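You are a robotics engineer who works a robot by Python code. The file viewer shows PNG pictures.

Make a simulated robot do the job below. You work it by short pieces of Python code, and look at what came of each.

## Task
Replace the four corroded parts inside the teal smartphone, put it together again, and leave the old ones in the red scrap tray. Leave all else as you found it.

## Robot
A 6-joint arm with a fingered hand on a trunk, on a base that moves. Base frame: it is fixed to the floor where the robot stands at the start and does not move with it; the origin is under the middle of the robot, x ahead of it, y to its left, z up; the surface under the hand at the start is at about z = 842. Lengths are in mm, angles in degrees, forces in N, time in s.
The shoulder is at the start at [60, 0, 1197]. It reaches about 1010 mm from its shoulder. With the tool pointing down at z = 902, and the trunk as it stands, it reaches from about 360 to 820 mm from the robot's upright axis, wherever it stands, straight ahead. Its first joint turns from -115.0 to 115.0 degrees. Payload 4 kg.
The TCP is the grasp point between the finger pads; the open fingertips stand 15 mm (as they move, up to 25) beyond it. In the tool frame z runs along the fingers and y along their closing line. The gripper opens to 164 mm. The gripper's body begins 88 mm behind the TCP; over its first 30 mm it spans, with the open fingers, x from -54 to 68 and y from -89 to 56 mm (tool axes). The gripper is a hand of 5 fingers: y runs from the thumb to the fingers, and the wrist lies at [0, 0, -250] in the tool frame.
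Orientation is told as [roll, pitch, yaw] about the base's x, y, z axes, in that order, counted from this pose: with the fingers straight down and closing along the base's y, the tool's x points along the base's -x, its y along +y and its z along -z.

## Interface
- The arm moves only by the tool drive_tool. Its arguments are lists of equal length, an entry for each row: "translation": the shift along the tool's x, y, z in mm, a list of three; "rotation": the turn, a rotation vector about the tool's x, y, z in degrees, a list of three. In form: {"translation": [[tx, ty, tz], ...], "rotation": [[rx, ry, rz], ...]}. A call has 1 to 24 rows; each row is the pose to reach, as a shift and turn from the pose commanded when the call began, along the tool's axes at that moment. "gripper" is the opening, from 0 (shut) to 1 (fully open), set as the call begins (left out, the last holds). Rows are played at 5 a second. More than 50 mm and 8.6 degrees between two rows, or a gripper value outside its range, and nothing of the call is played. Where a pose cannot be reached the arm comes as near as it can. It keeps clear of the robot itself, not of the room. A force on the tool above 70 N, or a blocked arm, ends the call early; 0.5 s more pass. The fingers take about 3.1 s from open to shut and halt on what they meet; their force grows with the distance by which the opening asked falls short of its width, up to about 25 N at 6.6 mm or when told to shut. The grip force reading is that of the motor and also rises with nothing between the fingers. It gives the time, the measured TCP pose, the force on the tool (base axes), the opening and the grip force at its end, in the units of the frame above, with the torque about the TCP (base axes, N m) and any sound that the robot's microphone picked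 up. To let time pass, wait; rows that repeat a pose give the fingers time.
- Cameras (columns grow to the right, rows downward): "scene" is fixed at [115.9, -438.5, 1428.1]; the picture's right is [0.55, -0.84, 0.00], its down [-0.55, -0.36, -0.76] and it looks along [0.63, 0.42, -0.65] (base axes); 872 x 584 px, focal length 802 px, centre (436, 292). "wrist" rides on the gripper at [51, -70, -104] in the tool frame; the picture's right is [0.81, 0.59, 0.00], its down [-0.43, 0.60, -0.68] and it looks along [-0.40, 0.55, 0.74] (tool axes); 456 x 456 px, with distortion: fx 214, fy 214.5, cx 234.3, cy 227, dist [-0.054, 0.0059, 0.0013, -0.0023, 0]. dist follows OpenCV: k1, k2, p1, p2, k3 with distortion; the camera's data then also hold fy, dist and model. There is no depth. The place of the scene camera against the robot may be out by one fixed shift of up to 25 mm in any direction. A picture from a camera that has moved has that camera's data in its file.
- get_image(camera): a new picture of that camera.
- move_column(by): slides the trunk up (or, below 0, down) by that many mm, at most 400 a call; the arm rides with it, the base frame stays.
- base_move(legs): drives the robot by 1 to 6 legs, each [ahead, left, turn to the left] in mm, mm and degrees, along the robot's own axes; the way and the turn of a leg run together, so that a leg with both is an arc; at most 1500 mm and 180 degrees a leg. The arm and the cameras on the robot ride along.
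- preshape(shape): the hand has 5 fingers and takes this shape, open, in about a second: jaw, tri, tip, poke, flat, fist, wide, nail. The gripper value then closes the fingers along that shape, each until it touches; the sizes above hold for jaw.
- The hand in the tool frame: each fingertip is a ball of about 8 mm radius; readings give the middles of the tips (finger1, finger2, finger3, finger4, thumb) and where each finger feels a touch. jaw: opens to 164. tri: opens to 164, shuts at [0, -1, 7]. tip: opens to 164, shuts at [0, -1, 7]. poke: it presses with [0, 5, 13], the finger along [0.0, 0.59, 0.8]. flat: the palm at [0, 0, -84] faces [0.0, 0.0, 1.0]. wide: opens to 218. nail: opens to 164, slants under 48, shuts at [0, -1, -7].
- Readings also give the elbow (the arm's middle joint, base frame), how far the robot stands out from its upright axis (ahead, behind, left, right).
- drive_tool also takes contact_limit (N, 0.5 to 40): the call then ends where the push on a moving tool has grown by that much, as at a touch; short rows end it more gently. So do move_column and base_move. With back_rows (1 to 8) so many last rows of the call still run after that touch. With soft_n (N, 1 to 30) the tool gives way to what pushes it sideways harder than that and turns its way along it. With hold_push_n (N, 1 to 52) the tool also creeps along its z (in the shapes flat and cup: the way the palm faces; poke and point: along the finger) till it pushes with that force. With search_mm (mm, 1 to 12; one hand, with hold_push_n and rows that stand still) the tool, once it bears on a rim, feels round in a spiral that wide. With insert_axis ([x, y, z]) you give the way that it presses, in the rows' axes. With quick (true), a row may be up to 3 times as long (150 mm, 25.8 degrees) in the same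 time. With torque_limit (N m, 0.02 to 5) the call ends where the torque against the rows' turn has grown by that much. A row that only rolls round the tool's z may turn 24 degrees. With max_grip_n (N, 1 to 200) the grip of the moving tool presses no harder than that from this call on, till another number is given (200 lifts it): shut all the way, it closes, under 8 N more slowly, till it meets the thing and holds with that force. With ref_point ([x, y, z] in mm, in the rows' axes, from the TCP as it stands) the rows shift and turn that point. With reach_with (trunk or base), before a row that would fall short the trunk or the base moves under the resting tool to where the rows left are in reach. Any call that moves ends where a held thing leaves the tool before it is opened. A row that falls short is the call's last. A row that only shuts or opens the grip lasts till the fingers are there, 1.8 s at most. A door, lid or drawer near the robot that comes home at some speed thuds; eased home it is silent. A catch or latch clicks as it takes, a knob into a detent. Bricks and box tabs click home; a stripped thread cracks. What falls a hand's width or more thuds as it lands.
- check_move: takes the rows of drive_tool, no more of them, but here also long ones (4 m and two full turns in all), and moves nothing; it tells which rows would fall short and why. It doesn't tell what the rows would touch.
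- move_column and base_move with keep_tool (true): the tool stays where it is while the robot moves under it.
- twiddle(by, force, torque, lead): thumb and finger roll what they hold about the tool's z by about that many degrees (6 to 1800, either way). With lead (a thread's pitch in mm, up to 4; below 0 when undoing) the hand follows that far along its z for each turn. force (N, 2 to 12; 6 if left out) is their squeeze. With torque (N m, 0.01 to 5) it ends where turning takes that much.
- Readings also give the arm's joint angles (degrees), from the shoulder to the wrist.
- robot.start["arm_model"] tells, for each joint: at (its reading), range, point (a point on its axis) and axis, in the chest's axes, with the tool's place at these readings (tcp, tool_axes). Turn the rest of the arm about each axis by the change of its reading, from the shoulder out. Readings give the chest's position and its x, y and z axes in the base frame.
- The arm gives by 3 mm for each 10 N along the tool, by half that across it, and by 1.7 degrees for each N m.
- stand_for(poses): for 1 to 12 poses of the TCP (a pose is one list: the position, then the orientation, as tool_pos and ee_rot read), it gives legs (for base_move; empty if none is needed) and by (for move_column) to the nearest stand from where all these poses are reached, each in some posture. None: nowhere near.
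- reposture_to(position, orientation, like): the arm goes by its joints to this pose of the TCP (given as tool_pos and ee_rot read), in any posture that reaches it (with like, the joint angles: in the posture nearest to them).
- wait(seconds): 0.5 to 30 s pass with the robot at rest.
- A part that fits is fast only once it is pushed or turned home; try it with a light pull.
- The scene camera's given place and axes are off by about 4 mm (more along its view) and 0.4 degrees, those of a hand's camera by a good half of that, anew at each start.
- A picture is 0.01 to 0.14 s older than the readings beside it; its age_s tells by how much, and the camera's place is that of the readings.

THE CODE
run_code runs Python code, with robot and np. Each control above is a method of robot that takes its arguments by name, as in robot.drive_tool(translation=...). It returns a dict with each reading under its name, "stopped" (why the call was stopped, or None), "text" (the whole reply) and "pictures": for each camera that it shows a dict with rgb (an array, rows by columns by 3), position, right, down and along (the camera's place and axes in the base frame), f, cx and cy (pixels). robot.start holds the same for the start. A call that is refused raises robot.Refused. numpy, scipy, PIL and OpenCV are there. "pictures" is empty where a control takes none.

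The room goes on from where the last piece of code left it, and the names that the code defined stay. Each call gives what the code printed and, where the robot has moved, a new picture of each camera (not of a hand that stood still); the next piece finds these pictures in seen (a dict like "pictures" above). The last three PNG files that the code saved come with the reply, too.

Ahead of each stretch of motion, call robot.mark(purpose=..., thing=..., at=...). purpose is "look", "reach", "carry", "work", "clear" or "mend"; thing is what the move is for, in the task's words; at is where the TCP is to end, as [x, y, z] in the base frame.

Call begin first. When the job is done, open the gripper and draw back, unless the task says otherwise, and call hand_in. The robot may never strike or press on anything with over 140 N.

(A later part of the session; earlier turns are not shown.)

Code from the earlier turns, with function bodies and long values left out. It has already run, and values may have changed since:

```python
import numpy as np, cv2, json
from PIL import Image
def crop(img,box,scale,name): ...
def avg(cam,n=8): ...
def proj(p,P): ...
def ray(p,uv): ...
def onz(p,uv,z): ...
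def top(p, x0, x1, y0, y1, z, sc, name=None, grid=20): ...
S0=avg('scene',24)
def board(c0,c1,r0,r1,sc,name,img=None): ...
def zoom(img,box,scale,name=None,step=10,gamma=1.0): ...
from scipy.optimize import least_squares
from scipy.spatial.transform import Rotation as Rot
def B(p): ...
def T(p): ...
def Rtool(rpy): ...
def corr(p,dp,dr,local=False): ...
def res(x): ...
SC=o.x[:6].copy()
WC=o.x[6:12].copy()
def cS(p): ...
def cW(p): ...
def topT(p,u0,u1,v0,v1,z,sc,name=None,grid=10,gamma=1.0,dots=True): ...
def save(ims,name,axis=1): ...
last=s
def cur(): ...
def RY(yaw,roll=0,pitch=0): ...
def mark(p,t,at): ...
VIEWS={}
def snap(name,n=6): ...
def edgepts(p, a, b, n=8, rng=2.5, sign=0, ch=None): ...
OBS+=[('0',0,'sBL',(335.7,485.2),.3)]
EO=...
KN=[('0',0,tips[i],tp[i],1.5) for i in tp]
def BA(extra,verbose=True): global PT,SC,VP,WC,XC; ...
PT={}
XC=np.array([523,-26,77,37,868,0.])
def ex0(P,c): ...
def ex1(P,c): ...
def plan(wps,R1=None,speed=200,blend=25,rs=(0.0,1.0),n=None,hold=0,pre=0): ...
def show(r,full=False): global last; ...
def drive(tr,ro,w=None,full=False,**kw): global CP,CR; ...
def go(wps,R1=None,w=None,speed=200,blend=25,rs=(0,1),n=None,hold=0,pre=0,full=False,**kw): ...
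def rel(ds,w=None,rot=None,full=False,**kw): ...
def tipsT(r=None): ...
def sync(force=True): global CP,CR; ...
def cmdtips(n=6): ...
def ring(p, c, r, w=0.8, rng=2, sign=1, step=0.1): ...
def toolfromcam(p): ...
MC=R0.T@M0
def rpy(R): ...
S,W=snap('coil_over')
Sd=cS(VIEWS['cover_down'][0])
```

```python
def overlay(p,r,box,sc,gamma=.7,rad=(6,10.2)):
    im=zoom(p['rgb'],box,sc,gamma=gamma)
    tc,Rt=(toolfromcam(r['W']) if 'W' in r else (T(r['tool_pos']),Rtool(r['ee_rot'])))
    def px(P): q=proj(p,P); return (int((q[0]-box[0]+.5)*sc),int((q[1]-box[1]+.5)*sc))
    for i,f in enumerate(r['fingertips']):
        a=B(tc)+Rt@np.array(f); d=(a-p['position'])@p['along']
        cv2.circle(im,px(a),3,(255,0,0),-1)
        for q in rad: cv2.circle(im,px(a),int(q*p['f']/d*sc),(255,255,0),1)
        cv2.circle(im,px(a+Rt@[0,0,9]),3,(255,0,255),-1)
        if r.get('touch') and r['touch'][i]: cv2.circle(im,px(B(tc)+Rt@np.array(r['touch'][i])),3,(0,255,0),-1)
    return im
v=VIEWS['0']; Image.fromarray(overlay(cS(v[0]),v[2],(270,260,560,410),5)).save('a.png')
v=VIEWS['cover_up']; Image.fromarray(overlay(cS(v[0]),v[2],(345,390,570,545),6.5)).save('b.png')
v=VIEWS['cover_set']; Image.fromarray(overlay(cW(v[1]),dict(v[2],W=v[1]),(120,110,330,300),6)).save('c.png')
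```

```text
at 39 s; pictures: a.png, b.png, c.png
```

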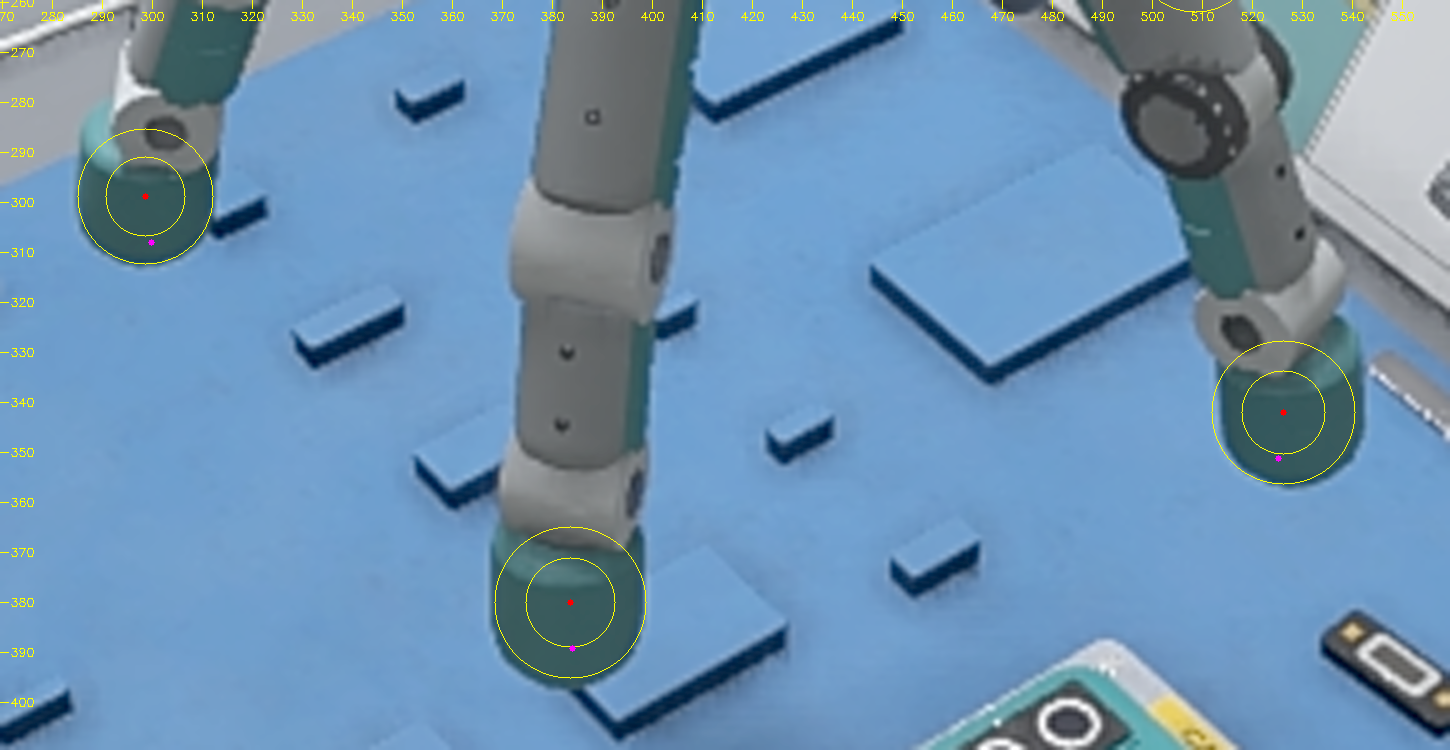

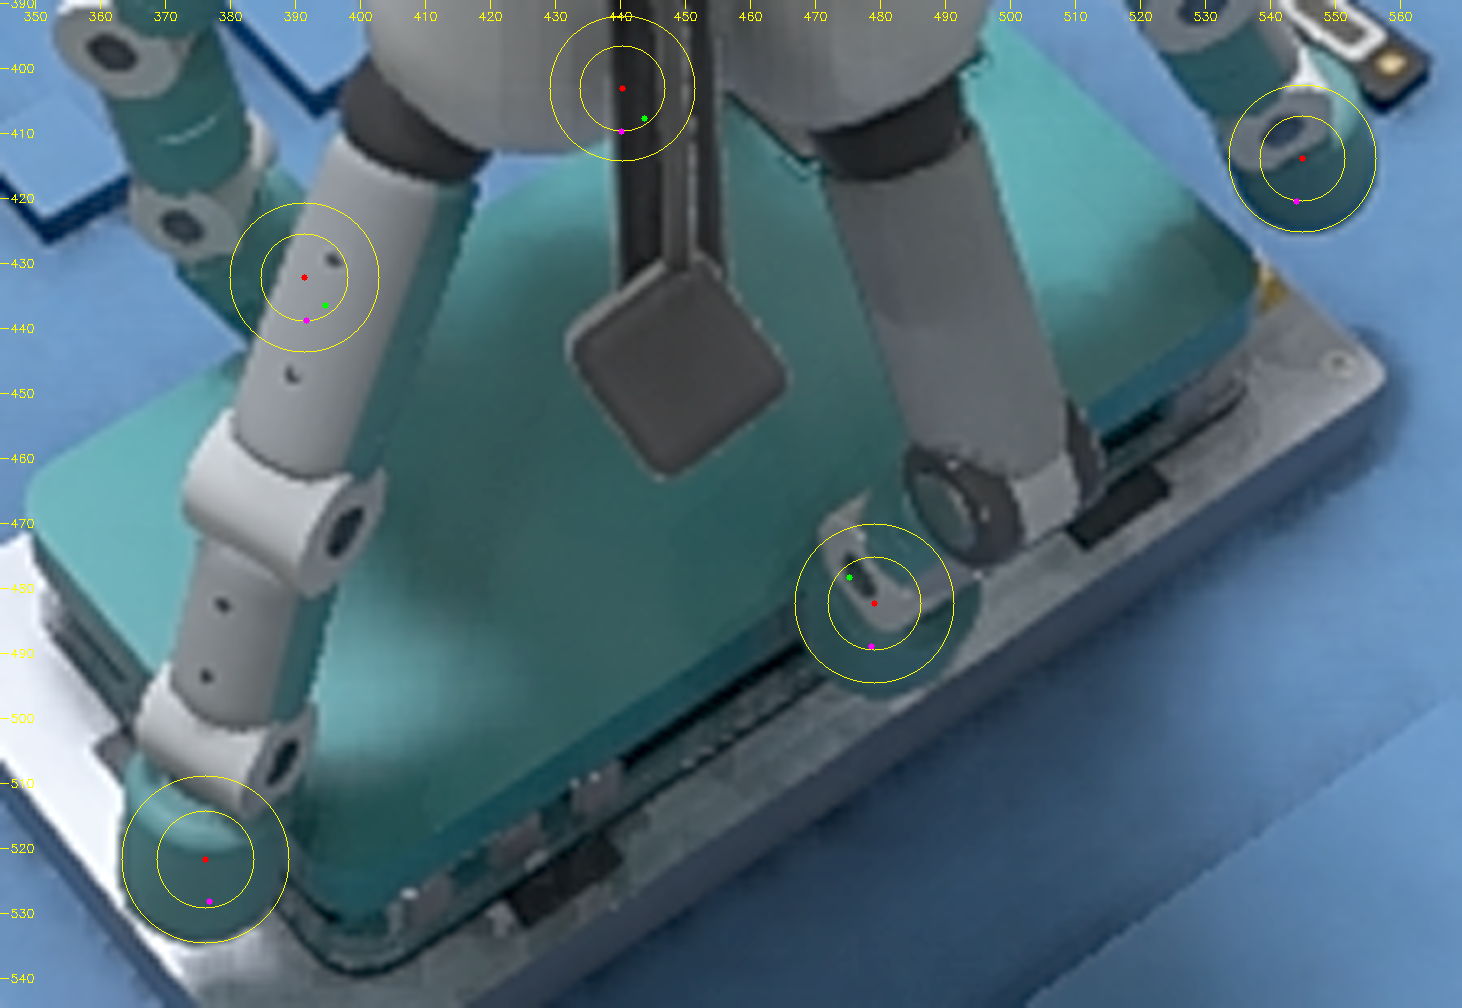

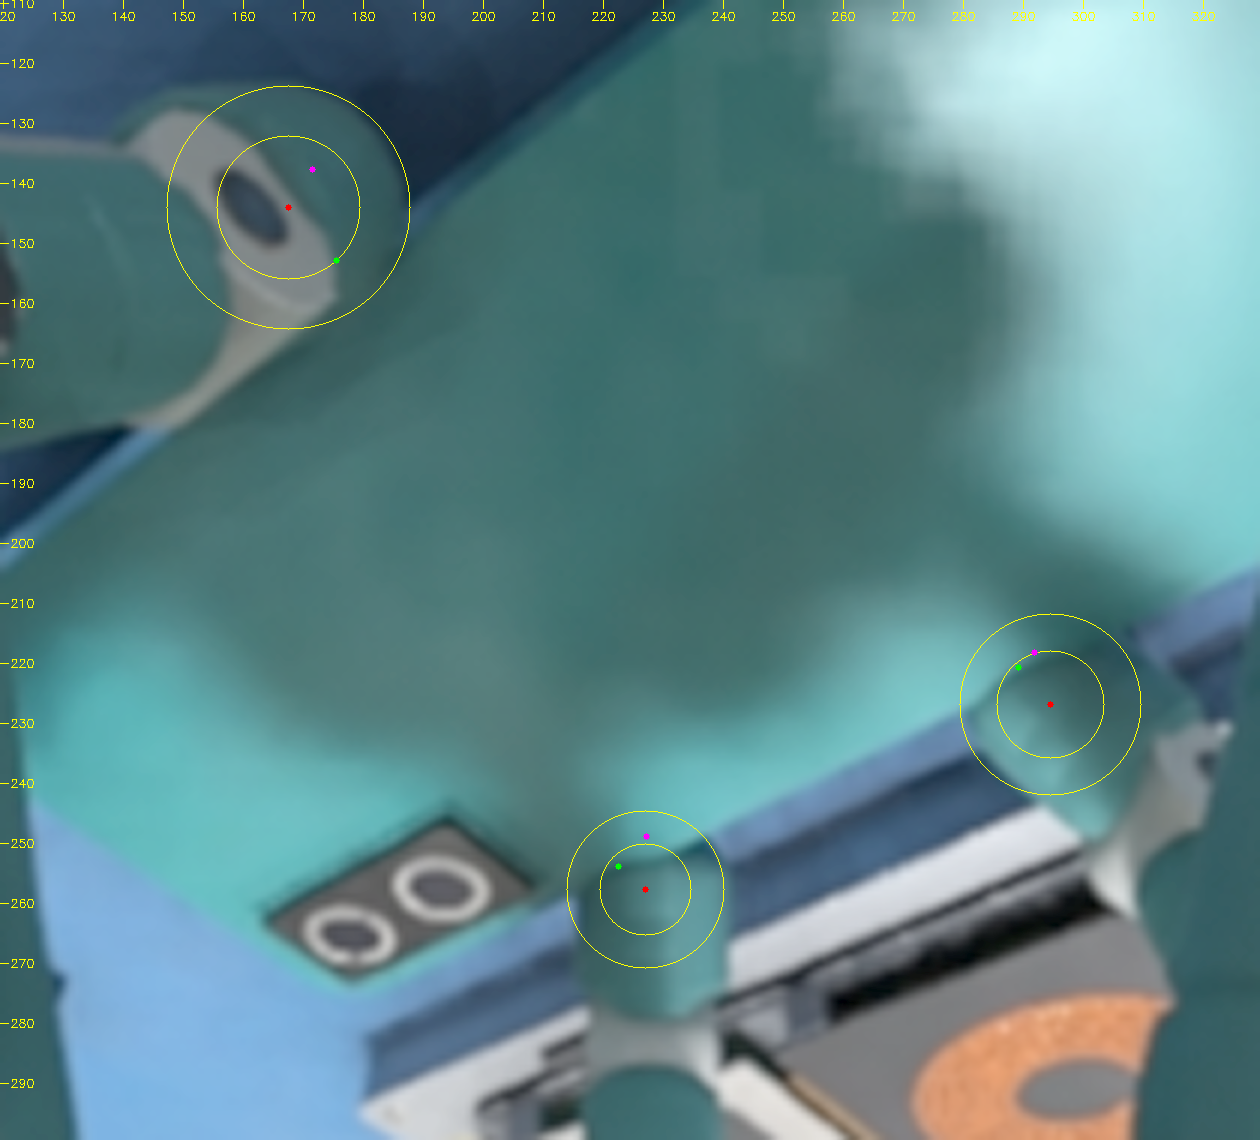

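```python
from scipy.ndimage import gaussian_filter
def patch(p,c,hu,hv,sc=5):
    us=c[0]+hu-(np.arange(int(2*hu*sc))+.5)/sc; vs=c[1]+hv-(np.arange(int(2*hv*sc))+.5)/sc
    U,V=np.meshgrid(us,vs,indexing='ij'); uv=proj(p,B(np.stack([U,V,np.full_like(U,c[2])],-1))).astype(np.float32)
    return cv2.remap(p['rgb'].astype(np.float32),uv[...,0],uv[...,1],cv2.INTER_CUBIC)
def match(ref,p,c,hu,hv,c2=None,rng=4,sc=5,blur=.5):
    c2=np.array(c if c2 is None else c2,float)
    a=gaussian_filter(patch(ref,c,hu,hv,sc),(blur*sc,blur*sc,0)); b=gaussian_filter(patch(p,c2,hu+rng,hv+rng,sc),(blur*sc,blur*sc,0))
    m=cv2.matchTemplate(b,a,cv2.TM_CCOEFF_NORMED); i,j=np.unravel_index(m.argmax(),m.shape)
    def sub(v,k): 
        if k<=0 or k>=len(v)-1: return k
        return k+.5*(v[k-1]-v[k+1])/(v[k-1]-2*v[k]+v[k+1])
    q=c2+[rng-sub(m[:,j],i)/sc,rng-sub(m[i],j)/sc,0]
    return q,float(m.max())
Sa=cS(VIEWS['cover_down'][0]); Sb=cS(VIEWS['coil_over'][0]); Wc=cW(VIEWS['coil_over'][1])
FE={ # name:(ref view, centre, hu,hv)
 'coil':('coil_over',(513,-24.2,864),13,13),
 'grill':('coil_over',(471.5,-35,864),6.5,15),
 'h1':('cover_down',(587,0,864),7,7),'h2':('cover_down',(570.7,0,864),6,6),
 'padNL':('cover_down',(556.5,-17,864),4,4),
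 'clampN':('cover_down',(445.5,-24,857),3.5,15),
 'spk':('0',(662,-12.8,845.5),8,18),
 'padA':('0',(534,69,848),8,8),'padB':('0',(576.5,69,848),6,6),'padC':('0',(534,96,848),6,6),
 'padD':('0',(655,99.5,848),8,8),'padE':('0',(610,66,848),12,7),'padF':('0',(498,80,848),12,14),
}
for n,(rv,c,hu,hv) in FE.items():
    ref=cS(VIEWS[rv][0]); line=n+': '
    for vw in ['0','1','coil_over','cover_down','cover_set','cover_over']:
        q,m=match(ref,cW(VIEWS[vw][1]),c,hu,hv); line+=f"{vw}:({q[0]-c[0]:.1f},{q[1]-c[1]:.1f},{m:.2f}) "
    print(line)
save([topT(cW(VIEWS[vw][1]),480,680,-75,25,864,4.5,gamma=.8) for vw in ['cover_over','cover_down','cover_set']],'a.png')
```

```text
coil: 0:(1.7,-4.0,0.22) 1:(3.8,-4.0,0.34) coil_over:(-1.7,0.2,0.97) cover_down:(-1.8,0.7,0.32) cover_set:(-0.7,-3.3,0.34) cover_over:(-4.0,-2.1,0.25) 
grill: 0:(-4.0,-4.0,0.62) 1:(4.0,-4.0,0.58) coil_over:(-1.2,0.2,0.97) cover_down:(-3.0,-4.0,0.59) cover_set:(4.0,0.4,0.71) cover_over:(-3.8,-0.1,0.58) 
h1: 0:(-4.0,-4.0,0.35) 1:(-4.0,-3.8,0.54) coil_over:(-2.2,0.3,0.98) cover_down:(-1.3,-0.6,0.96) cover_set:(-4.0,-2.9,0.54) cover_over:(-3.3,-3.7,0.96) 
h2: 0:(1.6,2.2,0.58) 1:(4.0,3.1,0.82) coil_over:(-2.0,0.3,0.98) cover_down:(-1.1,-0.7,0.96) cover_set:(-3.7,-2.9,0.96) cover_over:(-2.9,-3.9,0.96) 
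padNL: 0:(4.0,0.6,0.61) 1:(-4.0,4.0,0.41) coil_over:(-1.9,0.3,0.99) cover_down:(-1.1,-0.7,0.97) cover_set:(-3.6,-2.7,0.97) cover_over:(-2.6,-3.6,0.97) 
clampN: 0:(-0.3,2.2,0.73) 1:(-0.5,1.0,0.79) coil_over:(-0.6,0.7,0.93) cover_down:(4.0,-4.0,-0.23) cover_set:(2.8,4.0,-0.12) cover_over:(4.0,-4.0,-0.17) 
spk: 0:(-0.4,1.0,0.90) 1:(0.7,0.5,0.89) coil_over:(-2.6,0.5,0.85) cover_down:(-1.9,-0.7,0.82) cover_set:(-4.0,-2.4,0.76) cover_over:(-4.0,-3.3,0.82) 
padA: 0:(0.3,1.8,0.88) 1:(0.3,0.7,0.93) coil_over:(-1.9,-0.3,0.94) cover_down:(-2.6,2.7,0.35) cover_set:(4.0,-4.0,0.15) cover_over:(-3.3,4.0,-0.25) 
padB: 0:(-0.4,0.7,0.95) 1:(1.0,1.0,0.93) coil_over:(3.2,4.0,0.37) cover_down:(-0.9,0.4,0.86) cover_set:(-2.4,-1.6,0.86) cover_over:(-2.2,-3.3,0.85) 
padC: 0:(-0.3,4.0,0.15) 1:(1.4,2.3,0.28) coil_over:(-2.9,2.4,0.16) cover_down:(-3.0,-2.6,0.32) cover_set:(-4.0,3.7,0.02) cover_over:(1.0,2.2,0.28) 
padD: 0:(-0.1,1.4,0.98) 1:(-0.1,0.0,0.96) coil_over:(-3.6,-1.3,0.95) cover_down:(-0.3,-4.0,0.67) cover_set:(-4.0,-4.0,0.42) cover_over:(-4.0,-4.0,0.75) 
padE: 0:(0.0,1.5,0.96) 1:(0.3,0.7,0.94) coil_over:(-2.5,-1.6,0.58) cover_down:(-0.2,0.8,0.93) cover_set:(-3.0,-2.2,0.91) cover_over:(-2.0,-2.6,0.92) 
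padF: 0:(-0.2,1.4,0.85) 1:(0.7,-0.1,0.17) coil_over:(4.0,-3.3,0.32) cover_down:(-4.0,-4.0,-0.09) cover_set:(-4.0,-4.0,-0.35) cover_over:(-0.5,-3.7,-0.05)
at 39 s; pictures: a.png
```

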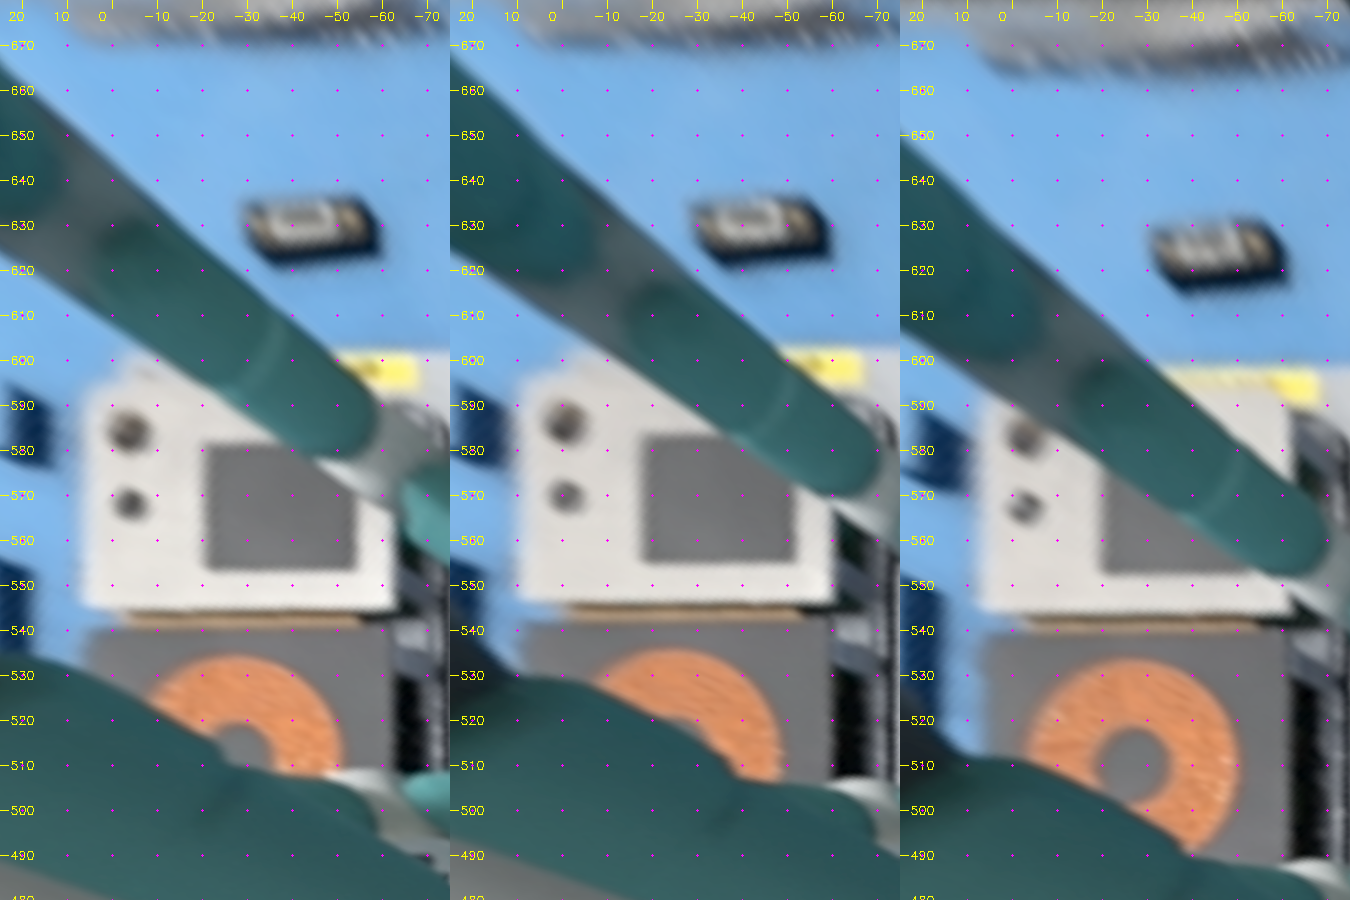

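```python
PCN=np.array([50.6,-69.6,-104.0])
def meancam(vw):
    # average the picture's pose with the tool reading
    p=VIEWS[vw][1]; r=VIEWS[vw][2]; R=Rtool(r['ee_rot']); q=dict(p)
    q['position']=(np.array(p['position'])+np.array(r['tool_pos'])+R@PCN)/2
    return q
VE={}
def cam(vw):
    e=VE.get(vw,np.zeros(6)); return corr(cW(meancam(vw)),e[:3],e[3:])
def BA(extra,verbose=True):
    global SC,WC,PT,XC
    names=sorted({o[2] for o in OBS}); vs=sorted({o[0] for o in OBS if o[1]==1}); mc={v:meancam(v) for v in vs}
    grp={}
    for v,c,n,uv,sg in OBS: grp.setdefault(v if c else 'S',[]).append((names.index(n),uv,sg))
    grp={k:(np.array([a[0] for a in g]),np.array([a[1] for a in g]),np.array([a[2] for a in g])) for k,g in grp.items()}
    def unpack(x):
        cams={('S'):corr(S0,x[:3],x[3:6])}
        for i,v in enumerate(vs):
            e=x[18+6*i:24+6*i]; cams[v]=corr(corr(mc[v],x[6:9],x[9:12],True),e[:3],e[3:])
        return cams,x[18+6*len(vs):].reshape(-1,3)
    def res(x):
        cams,Pa=unpack(x); P=dict(zip(names,Pa)); r=[]
        for k,(ii,uv,sg) in grp.items(): r+=list(((proj(cams[k],B(Pa[ii]))-uv)/sg[:,None]).ravel())
        for v,c,Pk,uv,sg in KN: r+=list((proj(cams[v if c else 'S'],Pk)-uv)/sg)
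        cu,cv,hl,hw,zc,yw=x[12:18]
        for v,c,e,uv in EO:
            q=T(onz(cams[v if c else 'S'],uv,zc)); du,dv=q[0]-cu,q[1]-cv; y=np.radians(yw); du,dv=du+y*dv,dv-y*du
            r.append({'R':dv+hw,'L':dv-hw,'N':du+hl,'F':du-hl}[e]/.4)
        r+=list(x[:3]/12)+list(x[3:6]/.3)+list(x[6:9]/[2,2,4])+list(x[9:12]/.25)
        for i in range(len(vs)): r+=list(x[18+6*i:24+6*i]/[.55,.55,.7,.08,.08,.08])
        r+=extra(P,x[12:18]); return np.array(r)
    P0=[]
    for n in names:
        if n in PT: P0.append(PT[n])
        else:
            o=[o for o in OBS if o[2]==n][0]; P0.append(T(onz(cam(o[0]) if o[1] else cS(S0),o[3],858)))
    x0=np.r_[SC,WC,XC,np.ravel([VE.get(v,np.zeros(6)) for v in vs]),np.ravel(P0)]
    o=least_squares(res,x0,loss='soft_l1',f_scale=2,max_nfev=30); SC=o.x[:6].copy();WC=o.x[6:12].copy();XC=o.x[12:18].copy(); cams,Pa=unpack(o.x); PT.update(dict(zip(names,Pa)))
    for i,v in enumerate(vs): VE[v]=o.x[18+6*i:24+6*i].copy()
    if verbose:
        print('cost',round(o.cost,1),'n',len(o.fun),'SC',SC.round(2),'WC',WC.round(2),'cover',XC.round(2).tolist())
        print('; '.join(f"{n} {PT[n].round(2).tolist()}" for n in names))
        for v in vs: print(v,VE[v].round(2))
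        for v,c,n,uv,sg in OBS:
            e=proj(cams[v if c else 'S'],B(PT[n]))-uv
            if np.abs(e).max()>3*sg: print('  outlier',v,c,n,e.round(1))
    return o
np.set_printoptions(suppress=True,linewidth=200)
USE={'coil':['coil_over','cover_set'],'grill':['coil_over'],'h1':['coil_over','cover_down','cover_over'],'h2':['coil_over','cover_down','cover_set','cover_over'],'padNL':['coil_over','cover_down','cover_set','cover_over'],
 'clampN':['0','1','coil_over'],'spk':['0','1','coil_over'],'padA':['0','1','coil_over'],'padB':['0','1','cover_down','cover_set','cover_over'],'padD':['0','1','coil_over'],'padE':['0','1','cover_down','cover_set','cover_over']}
FE['coil']=('coil_over',(517,-24.2,864),8,13)
base_obs=list(OBS)+[('coil_over',1,'sBR',(100+907/4.5-.5,30+34/4.5-.5),.35),('coil_over',1,'sBL',(100+1119/4.5-.5,30+552/4.5-.5),.35),('coil_over',1,'gL',(100+185/4.5-.5,30+990/4.5-.5),.35),('coil_over',1,'gR',(100+98/4.5-.5,30+941/4.5-.5),.35)]
def ex2(P,c): return ex0(P,c)+[(c[4]-865.5)/.7,(c[1]+c[3]-13.4)/.6,(c[1]-c[3]+61.9)/.7,(P['sBR'][2]-854.0)/.8,(P['h1'][2]-P['h2'][2])/.1,(P['padA'][2]-P['padB'][2])/.2,(P['padA'][2]-P['padD'][2])/.2,(P['padA'][2]-P['padE'][2])/.2,(P['padA'][2]-848.3)/1.]
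refpx={n:proj(cS(S0),B(FE[n][1])) for n in USE}
for it in range(2):
    OBS=list(base_obs)
    for n,vws in USE.items():
        rv,c,hu,hv=FE[n]; z=PT[n][2] if n in PT else c[2]; c=T(onz(cS(S0),refpx[n],z)); OBS.append((rv,0,n,refpx[n],.25))
        for vw in vws:
            q,m=match(cS(VIEWS[rv][0]),cam(vw),c,hu,hv,rng=5)
            if m>.75: OBS.append((vw,1,n,proj(cam(vw),B(q)),.3))
    o=BA(ex2,it==1)
```

```text
cost 45.3 n 271 SC [ 3.02 14.58  0.78  0.11  0.18  0.07] WC [2.89 0.37 3.76 0.26 0.27 0.09] cover [524.27, -24.19, 78.15, 37.83, 865.9, -0.08]
clampN [445.08, -23.31, 856.96]; coil [516.95, -23.73, 863.27]; gL [660.51, -1.48, 845.69]; gR [662.73, -25.19, 845.69]; grill [470.9, -35.17, 864.72]; h1 [587.77, 0.91, 862.89]; h2 [571.38, 0.95, 862.89]; l1 [587.56, -0.28, 868.79]; l2 [571.26, -0.21, 868.79]; padA [534.21, 70.08, 847.78]; padB [576.92, 69.79, 847.84]; padD [655.59, 100.26, 847.73]; padE [610.68, 66.87, 847.79]; padNL [557.02, -16.21, 862.84]; ring [701.71, -154.27, 846.18]; sBL [436.42, 16.25, 853.9]; sBR [436.11, -64.85, 853.89]; sTR [612.38, -65.04, 853.9]; spk [662.18, -12.73, 845.49]; wsq [443.2, 74.87, 852.35]; yL [615.71, 3.46, 853.5]; yR [615.05, -52.45, 853.5]
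0 [-0.12  0.16 -0.21  0.03 -0.    0.01]
1 [-0.02  0.15 -0.43 -0.01  0.05  0.01]
2 [-0.52  0.23  0.1   0.01  0.05 -0.03]
coil_over [ 0.23 -0.38  0.39 -0.04 -0.09  0.04]
cover_down [ 0.06  0.01 -0.07  0.01 -0.01  0.  ]
cover_over [-0.01  0.14  0.24  0.    0.02 -0.01]
cover_set [ 0.23 -0.18 -0.05  0.01 -0.01 -0.  ]
  outlier 1 1 sBL [2.3 0.4]
at 39 s; pictures: none, as the robot has not moved
```

```python
mark('reach','charging coil inside the phone',[513,-4.5,870])
show(robot.preshape(shape='tri'),True)
go([[513.3,-4.5,895],[513.3,-4.5,878]],RY(0,0.8),w=112,speed=60,blend=10,full=True)
go([[513.3,-4.5,866]],speed=10,contact_limit=2,full=True); print(tipsT())
S,W=snap('coil_pre')
```

```text
t 39.7 T [518.34 -19.85 904.8 ] cmd [520. -20. 905.] rot -0.2 -0.1 -0.35 F [ 0.6  0.2 -0.3] M [-0.01  0.03  0.01] w 163.2 g 0.1 stop None
    tips [[113.1, -36.3, -10.8], [51.7, 71.4, 7.0], [-53.5, 72.8, 6.9], [-111.9, -35.7, -9.6], [0.2, -90.5, 7.0]] touch None joints [23.8, 31.2, 0.0, 117.0, -0.2, 31.6, -94.4]
t 41.2 T [512.92  -4.05 877.5 ] cmd [513.3  -4.5 878. ] rot 0.5 0.0 -0.25 F [-0.1 -0.3  0.5] M [-0.01  0.02 -0.03] w 114.8 g 6.4 stop None
    tips [[113.7, -36.9, -10.8], [36.7, 50.3, 6.9], [-36.6, 50.9, 6.4], [-112.5, -37.0, -10.8], [-0.6, -68.1, 8.1]] touch None joints [22.2, 34.3, 0.0, 117.7, 1.1, 28.0, -94.0]
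t 43.4 T [513.46  -4.71 869.3 ] cmd [513.43  -4.59 869.12] rot 0.4 0.0 -0.25 F [ 0.2 -0.8  0.6] M [-0.01  0.01 -0.01] w 112.6 g 0.0 stop stopped in row 8: the force on the tool changed by as much as was asked; the commanded pose now lies on the row's line, as far along as the tool got
    {'stopped in row 8': "the force on the tool changed by as much as was asked; the commanded pose now lies on the row's line, as far along as the tool got"}
    tips [[109.5, -35.5, -7.8], [36.7, 50.3, 6.9], [-36.6, 50.9, 6.4], [-108.1, -34.9, -7.3], [-0.1, -64.2, 6.4]] touch None joints [22.2, 35.6, 0.0, 117.3, 1.0, 27.0, -93.9]
[[403.8 -39.8 876.9]
 [477.   45.8 862.8]
 [550.3  46.1 863.3]
 [621.4 -40.1 876.4]
 [513.3 -68.9 862.5]]
at 43 s; pictures: scene, wrist
```

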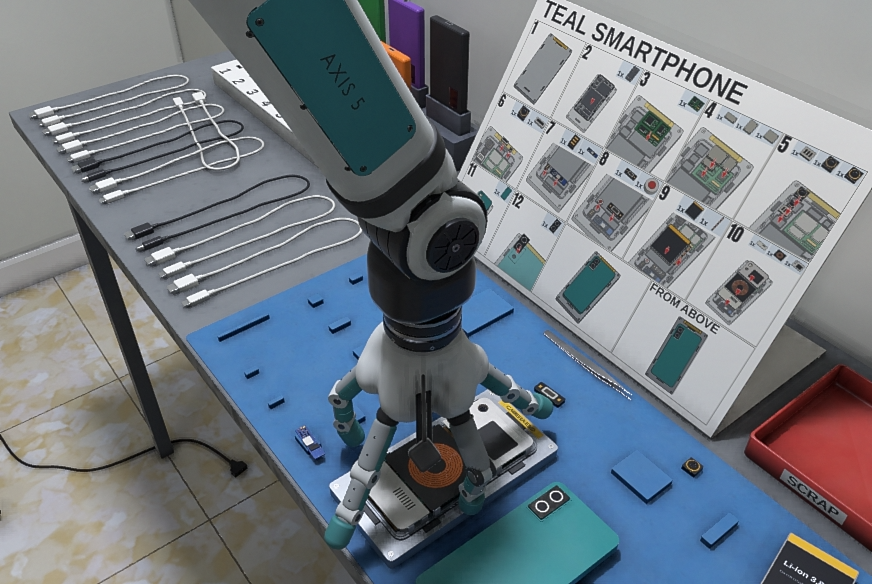

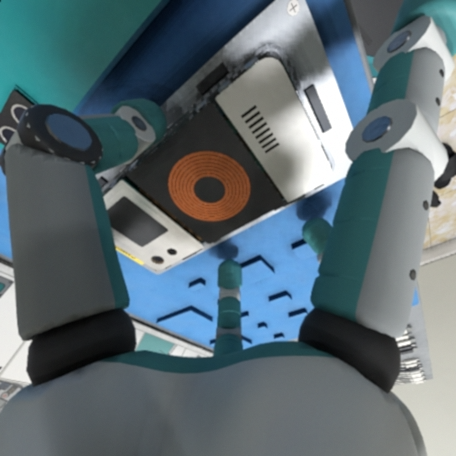

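```python
rel([[0,0,0.9],[0,0,0.9],[0,0,0.9],[0,0,0.9],[0,0,0.9],[0,0,0.9]],rot=[[0.7,0,0]]*6,w=0,max_grip_n=6,full=True); print(tipsT())
```

```text
t 45.0 T [513.1   -3.99 868.2 ] cmd [513.43  -4.59 870.02] rot 1.2 0.0 -0.35 F [ 0.4  0.1 -0.4] M [-0.04 -0.01  0.01] w 91.4 g 0.0 stop None
    {'mean force': [-0.13, -0.5, 0.67]}
    touch [None, None, None, None, [513.0, -64.0, 855.2]]
    tips [[109.7, -36.5, -8.3], [26.0, 36.1, 6.4], [-26.7, 36.5, 7.7], [-108.1, -34.9, -7.3], [-0.1, -64.6, 7.0]] touch [None, None, None, None, [-0.3, -60.3, 11.7]] joints [22.6, 35.3, 0.0, 117.5, 2.8, 27.2, -96.0]
[[403.2 -40.  875.7]
 [487.3  32.4 862.6]
 [540.   32.5 861.3]
 [621.  -39.7 874.8]
 [512.8 -68.4 859.8]]
at 45 s; pictures: scene, wrist
```

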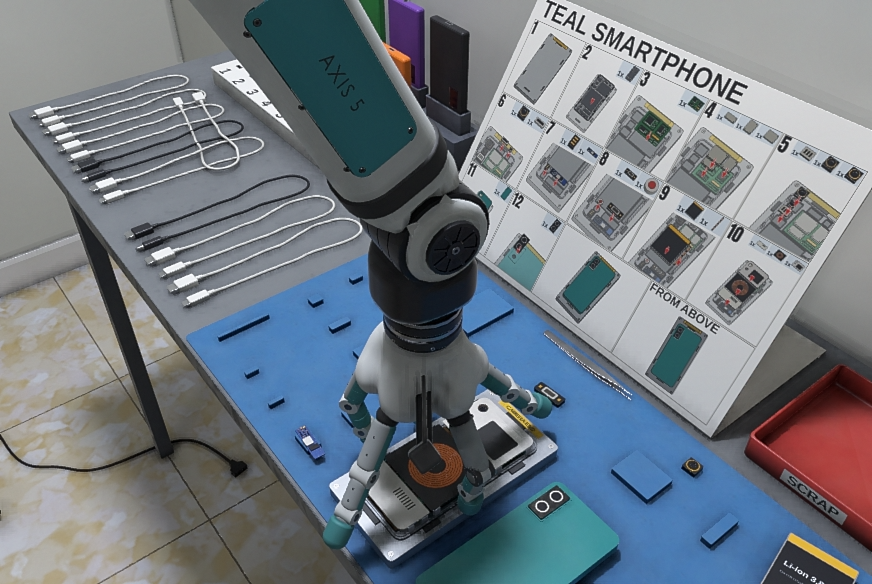

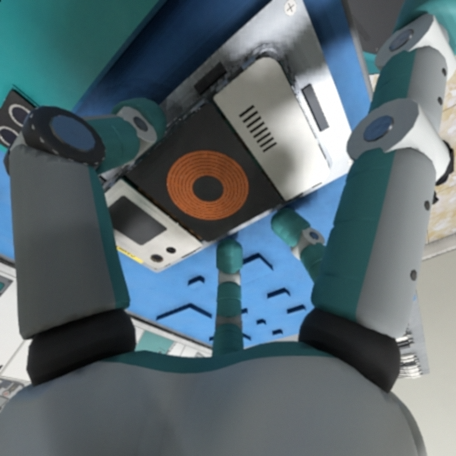

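```python
LM={}  # landmarks: name -> (ref cam, centre, hu, hv)
def addlm(n,ref,c,hu,hv): LM[n]=(ref,np.array(c,float),hu,hv)
Wc=cam('coil_over')
for n,(hu,hv) in dict(grill=(6.5,14),h1=(7,7),h2=(6,6),padNL=(4,4),clampN=(3.5,14),padA=(8,8),padD=(8,8),spk=(8,18),sBR=(5,5)).items():
    c=PT[n].copy()
    if n=='grill': c=T(onz(Wc,proj(Wc,B(c)),863))
    addlm(n,Wc,c,hu,hv)
addlm('coil',Wc,(513,-23.7,863.2),13,13); addlm('padNR',Wc,(557,-50.5,863),4,4)
addlm('padB',cS(S0),PT['padB'],6,6); addlm('padE',cS(S0),PT['padE'],12,7)
def toolof(p):
    # tool pose from a corrected wrist camera
    M=np.stack([p['right'],p['down'],p['along']],1)@Rot.from_rotvec(np.radians(WC[3:])).as_matrix().T
    R=M@MCo.T; return T(np.array(p['position'])-M@WC[:3]-R@PCN),R
U_,_,Vt_=np.linalg.svd(MC); MCo=U_@Vt_
def locate(vw,names=None,thr=.85,verbose=True,rng=4):
    VE[vw]=np.zeros(6); base=cW(meancam(vw))
    for it in range(2):
        p=cam(vw); ob=[]
        for n in names or LM:
            ref,c,hu,hv=LM[n]; uv=proj(p,B(c))
            if not(5<uv[0]<450 and 5<uv[1]<450): continue
            q,m=match(ref,p,c,hu,hv,rng=rng if it==0 else 2)
            if m>thr and np.abs(q-c).max()<(rng-.2 if it==0 else 1.8): ob.append((n,c,proj(p,B(q)),m))
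        def res(e):
            pc=corr(base,e[:3],e[3:]); return np.r_[np.ravel([(proj(pc,B(c))-uv)/.3 for n,c,uv,m in ob]),e/[.6,.6,.7,.1,.1,.1]]
        o=least_squares(res,VE[vw],loss='soft_l1'); VE[vw]=o.x
    tc,R=toolof(cam(vw))
    if verbose: print(vw,'tool',tc.round(2),rpy(R),'corr',VE[vw].round(2),[(n,round(m,2),(o.fun[2*i:2*i+2]*.3).round(1).tolist()) for i,(n,c,uv,m) in enumerate(ob)])
    return tc,R
locate('coil_pre')
S,W=snap('coil_a'); tc,R=locate('coil_a')
print(tc+T(np.array(last['fingertips'])@R.T).round(1))
print(cmdtips(3).round(1))
Image.fromarray(overlay(cam('coil_a'),last,(90,60,340,300),5)).save('a.png')
```

```text
coil_pre tool [512.81  -4.75 868.43] [ 0.41  0.02 -0.19] corr [ 0.35  0.34 -0.7  -0.06 -0.02  0.1 ] [('h1', 1.0, [0.1, 0.0]), ('h2', 0.99, [0.1, -0.1]), ('padNL', 1.0, [-0.0, -0.2]), ('clampN', 0.95, [0.0, 0.0]), ('padA', 0.99, [-0.1, 0.4]), ('padD', 0.99, [-0.0, 0.5]), ('coil', 0.96, [-0.2, -0.1]), ('padNR', 0.99, [0.3, 0.1]), ('padE', 0.96, [-0.2, -0.3])]
coil_a tool [512.07  -4.27 869.88] [ 1.4   0.05 -0.17] corr [-0.13  0.12  0.33 -0.04  0.    0.02] [('h1', 1.0, [0.1, 0.0]), ('h2', 0.99, [0.1, -0.1]), ('padNL', 1.0, [-0.0, -0.1]), ('clampN', 0.97, [0.1, -0.0]), ('padA', 0.99, [-0.2, 0.3]), ('padD', 0.99, [0.1, 0.5]), ('coil', 0.96, [-0.2, -0.1]), ('padNR', 0.99, [0.1, 0.2]), ('padE', 0.96, [-0.3, -0.3])]
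[[402.26738528 -40.66686011 877.37953651]
 [486.16738528  32.03313989 864.37953651]
 [538.86738528  32.33313989 863.07953651]
 [620.06738528 -39.66686011 876.17953651]
 [511.96738528 -68.66686011 861.27953651]]
[[403.3 -40.2 876. ]
 [492.2  26.2 862.7]
 [535.2  26.2 862.7]
 [621.1 -39.4 875.3]
 [513.2 -68.  860.3]]
at 45 s; pictures: scene, wrist, a.png
```

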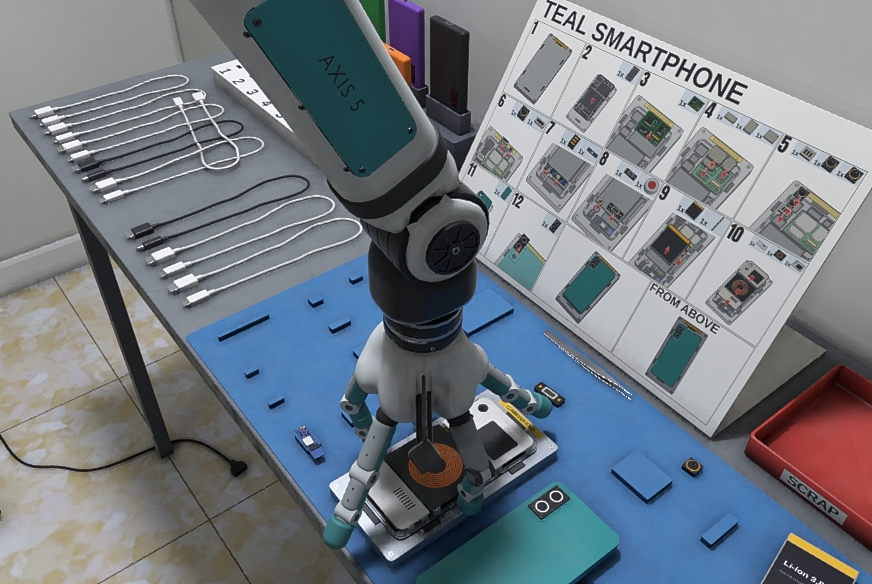

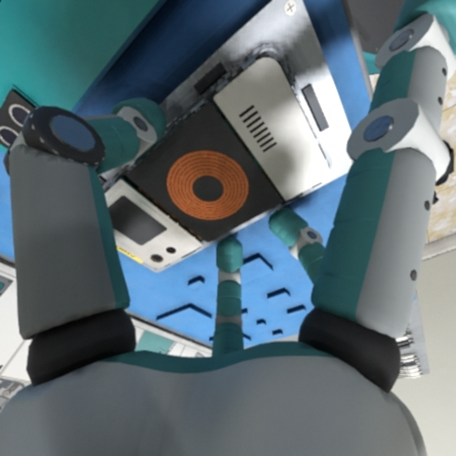

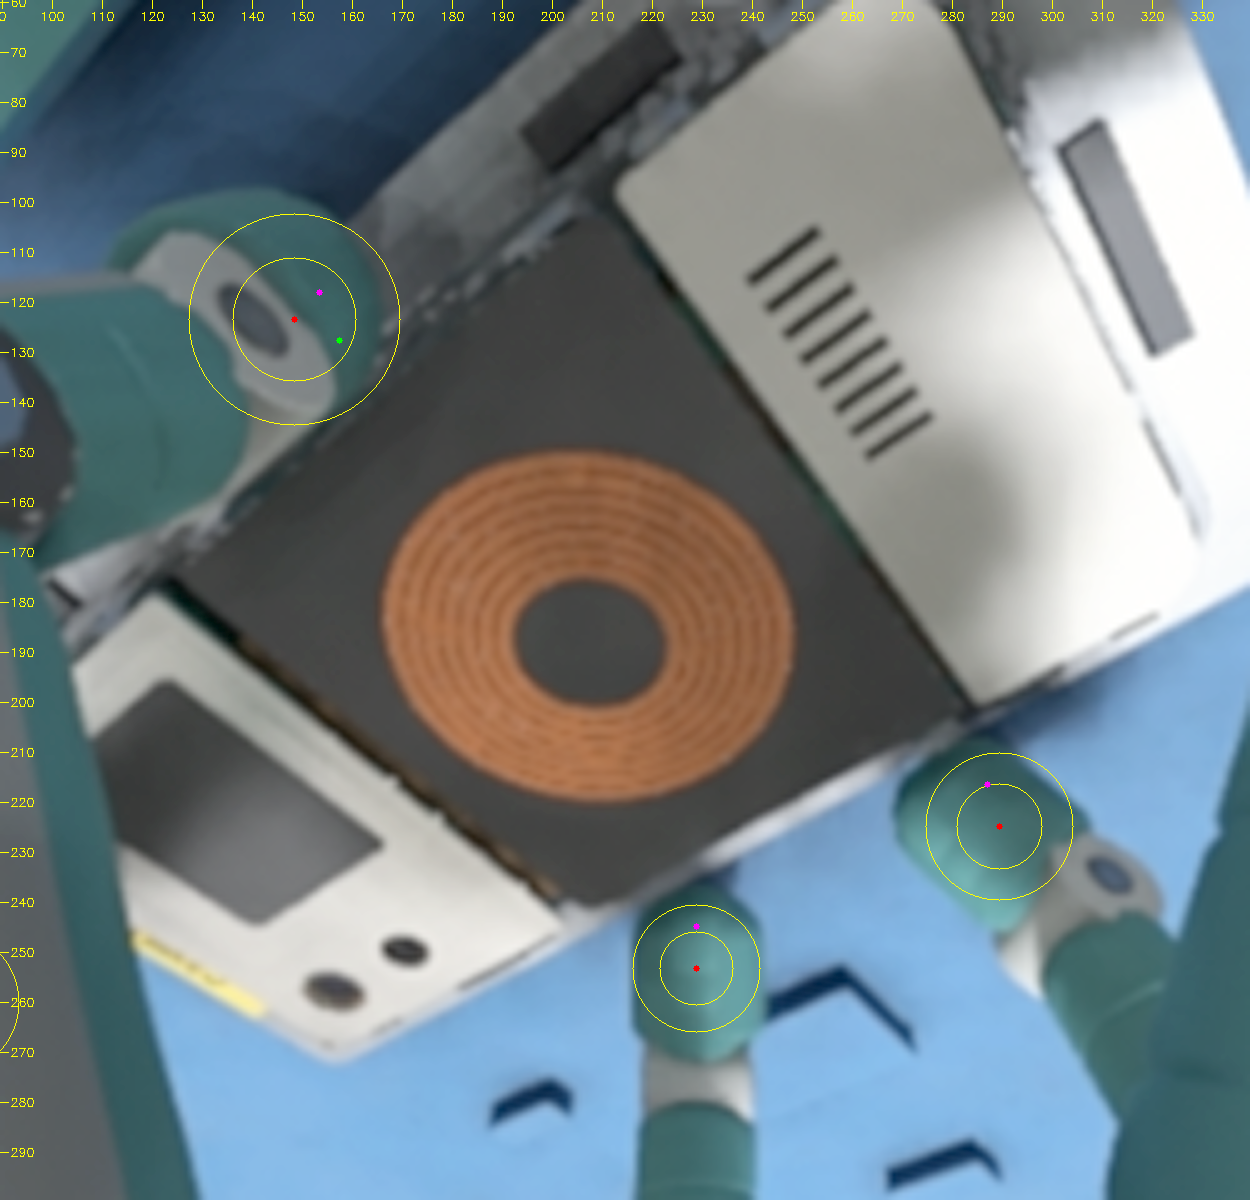

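```python
rel([[0,0,0.7]]*5,rot=[[-1.4,0,0]]*5,full=True); print(tipsT())
S,W=snap('coil_b'); tc,R=locate('coil_b'); print(cmdtips(3).round(1))
```

```text
t 46.9 T [512.13  -4.54 869.8 ] cmd [513.43  -4.59 870.72] rot -0.2 0.0 -0.35 F [-0.8 -3.3 -0.9] M [ 0.05  0.02 -0.02] w 74.1 g 6.1 stop None
    {'mean force': [-1.49, -2.83, -0.17]}
    touch [None, [494.1, 13.2, 858.7], [531.6, 13.6, 864.0], None, [511.3, -59.0, 863.9]]
    tips [[93.1, -30.8, 4.0], [15.6, 23.3, 6.5], [-15.6, 23.3, 4.8], [-95.2, -31.4, 3.4], [0.4, -60.1, 5.8]] touch [None, [18.1, 17.7, 11.0], [-19.4, 18.3, 5.7], None, [0.5, -54.4, 6.1]] joints [22.0, 35.3, 0.0, 117.5, -0.2, 27.1, -92.6]
[[418.8 -34.8 865.9]
 [496.7  18.8 863.2]
 [527.9  18.7 864.9]
 [607.1 -36.5 866.5]
 [511.4 -64.7 864.2]]
coil_b tool [512.64  -5.19 870.11] [-0.01 -0.01 -0.17] corr [-0.29 -0.24 -0.32 -0.03 -0.02  0.04] [('h1', 1.0, [0.1, 0.0]), ('h2', 0.99, [0.1, -0.1]), ('padNL', 1.0, [0.1, -0.1]), ('clampN', 0.93, [0.1, -0.1]), ('padA', 0.99, [-0.2, 0.4]), ('padD', 0.99, [-0.1, 0.5]), ('coil', 0.95, [-0.2, -0.0]), ('padNR', 0.99, [0.2, 0.1]), ('padE', 0.96, [-0.3, -0.3])]
[[420.2 -34.1 865.3]
 [497.2  18.8 863.7]
 [529.2  18.9 864.7]
 [608.3 -35.  867. ]
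 [513.3 -64.1 863.7]]
at 47 s; pictures: scene, wrist
```

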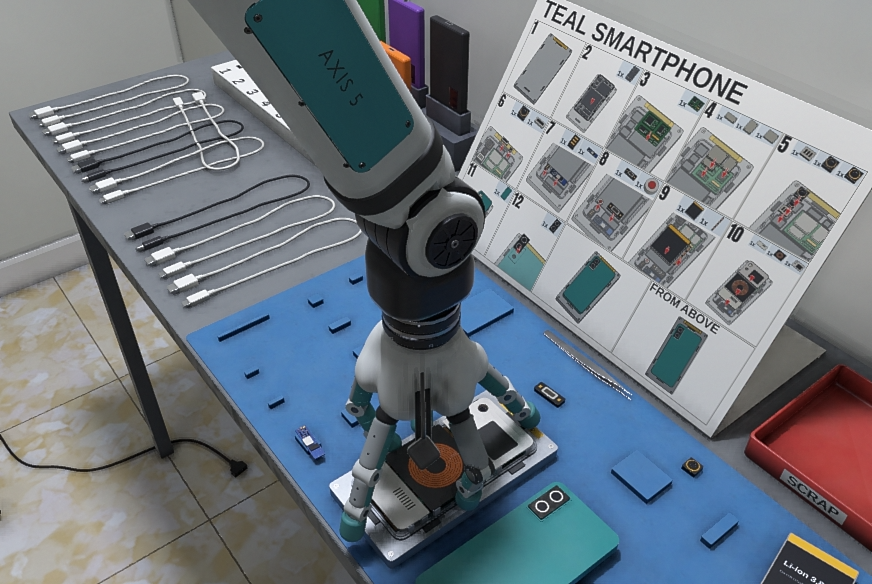

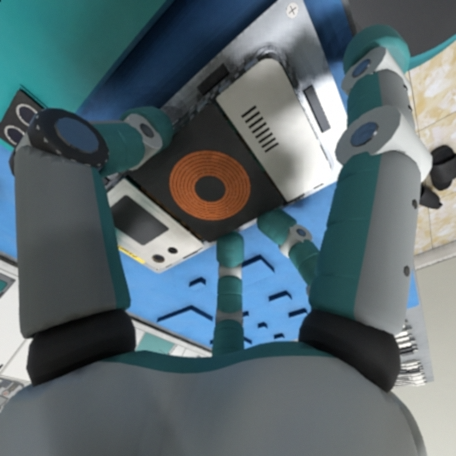

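```python
rel([[0.2,1,0],[0.4,2,0],[0.5,3,0],[0.5,3,0],[0.5,3,0]],contact_limit=10,full=True); print(tipsT())
S,W=snap('coil_c'); tc,R=locate('coil_c'); print(cmdtips(3).round(1))
```

```text
t 48.3 T [513.86  -3.41 869.8 ] cmd [513.93  -1.59 870.72] rot -0.2 -0.1 -0.35 F [-0.6 -5.8  1.3] M [-0.03 -0.03 -0.04] w 75.2 g 6.1 stop None
    {'mean force': [-2.66, -5.59, 0.18]}
    touch [None, [495.8, 13.0, 858.2], [533.3, 12.3, 863.8], [598.9, -34.6, 865.4], [513.3, -59.6, 864.0]]
    tips [[88.7, -29.4, 5.3], [17.1, 20.9, 5.1], [-15.7, 22.0, 6.4], [-92.0, -29.3, 3.8], [0.2, -61.7, 7.4]] touch [None, [18.2, 16.3, 11.5], [-19.3, 15.9, 6.0], [-85.2, -30.7, 4.7], [0.2, -56.2, 6.0]] joints [21.7, 35.4, 0.0, 117.4, -0.4, 27.1, -92.1]
[[425.  -32.3 864.4]
 [496.9  17.6 864.6]
 [529.7  18.5 863.4]
 [605.7 -33.3 866.3]
 [513.3 -65.1 862.6]]
coil_c tool [513.54  -3.54 869.98] [-0.13 -0.13 -0.17] corr [ 0.27 -0.32 -0.45 -0.1  -0.07  0.01] [('h1', 1.0, [0.1, 0.0]), ('h2', 0.99, [0.2, -0.0]), ('padNL', 1.0, [0.1, -0.1]), ('clampN', 0.86, [-0.1, -0.6]), ('padA', 0.99, [-0.3, 0.5]), ('padD', 0.99, [-0.3, 0.4]), ('coil', 0.95, [-0.0, 0.1]), ('padNR', 1.0, [0.3, 0.1]), ('padE', 0.96, [-0.5, -0.3])]
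[[424.8 -30.  864.3]
 [496.7  20.1 864.7]
 [529.9  20.9 863.7]
 [605.6 -31.  866. ]
 [513.7 -62.2 862.7]]
at 48 s; pictures: scene, wrist
```

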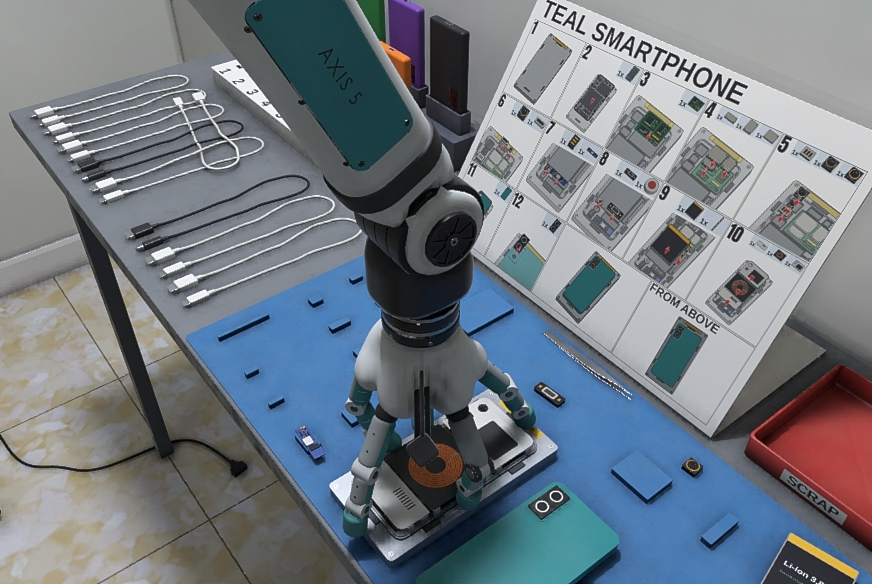

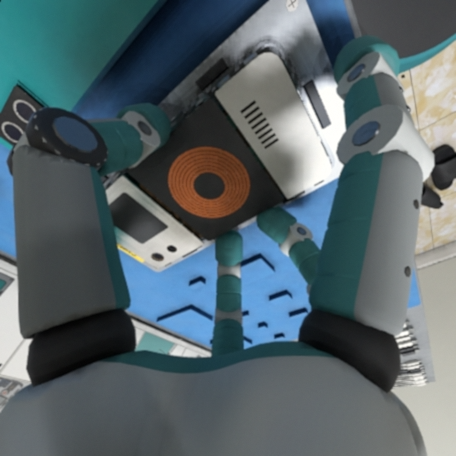

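```python
mark('work','charging coil inside the phone',[513,-4,880])
rel([[-0.5,-1.2,0],[-0.9,-2.4,0],[-0.9,-2.4,0],[-0.9,-2.4,0]],w=0,max_grip_n=9,full=True); print(tipsT())
S,W=snap('coil_d'); tc,R=locate('coil_d',verbose=False); print(tc.round(2),rpy(R))
```

```text
t 49.2 T [512.5   -3.77 870.2 ] cmd [513.03  -3.99 870.72] rot -0.1 -0.1 -0.15 F [ 0.9 -2.2  0.3] M [ 0.04 -0.01 -0.01] w 74.6 g 9.3 stop None
    {'mean force': [-0.21, -2.38, -0.01]}
    touch [None, [494.9, 14.0, 858.0], [531.1, 12.8, 861.8], [598.8, -33.4, 865.1], [513.0, -57.6, 864.6]]
    tips [[88.7, -29.4, 5.3], [15.7, 23.1, 4.1], [-17.2, 22.6, 5.3], [-92.3, -30.2, 2.4], [0.4, -60.1, 6.6]] touch [None, [17.7, 17.7, 12.1], [-18.5, 16.6, 8.4], [-86.4, -29.4, 5.3], [-0.6, -53.8, 5.7]] joints [22.0, 35.3, 0.0, 117.5, -0.1, 27.0, -92.8]
[[423.7 -33.  864.8]
 [496.9  19.4 866. ]
 [529.8  18.8 864.9]
 [604.7 -34.2 868. ]
 [512.  -63.9 863.7]]
[512.86  -4.61 869.98] [-0.01 -0.14 -0.11]
at 49 s; pictures: scene, wrist
```

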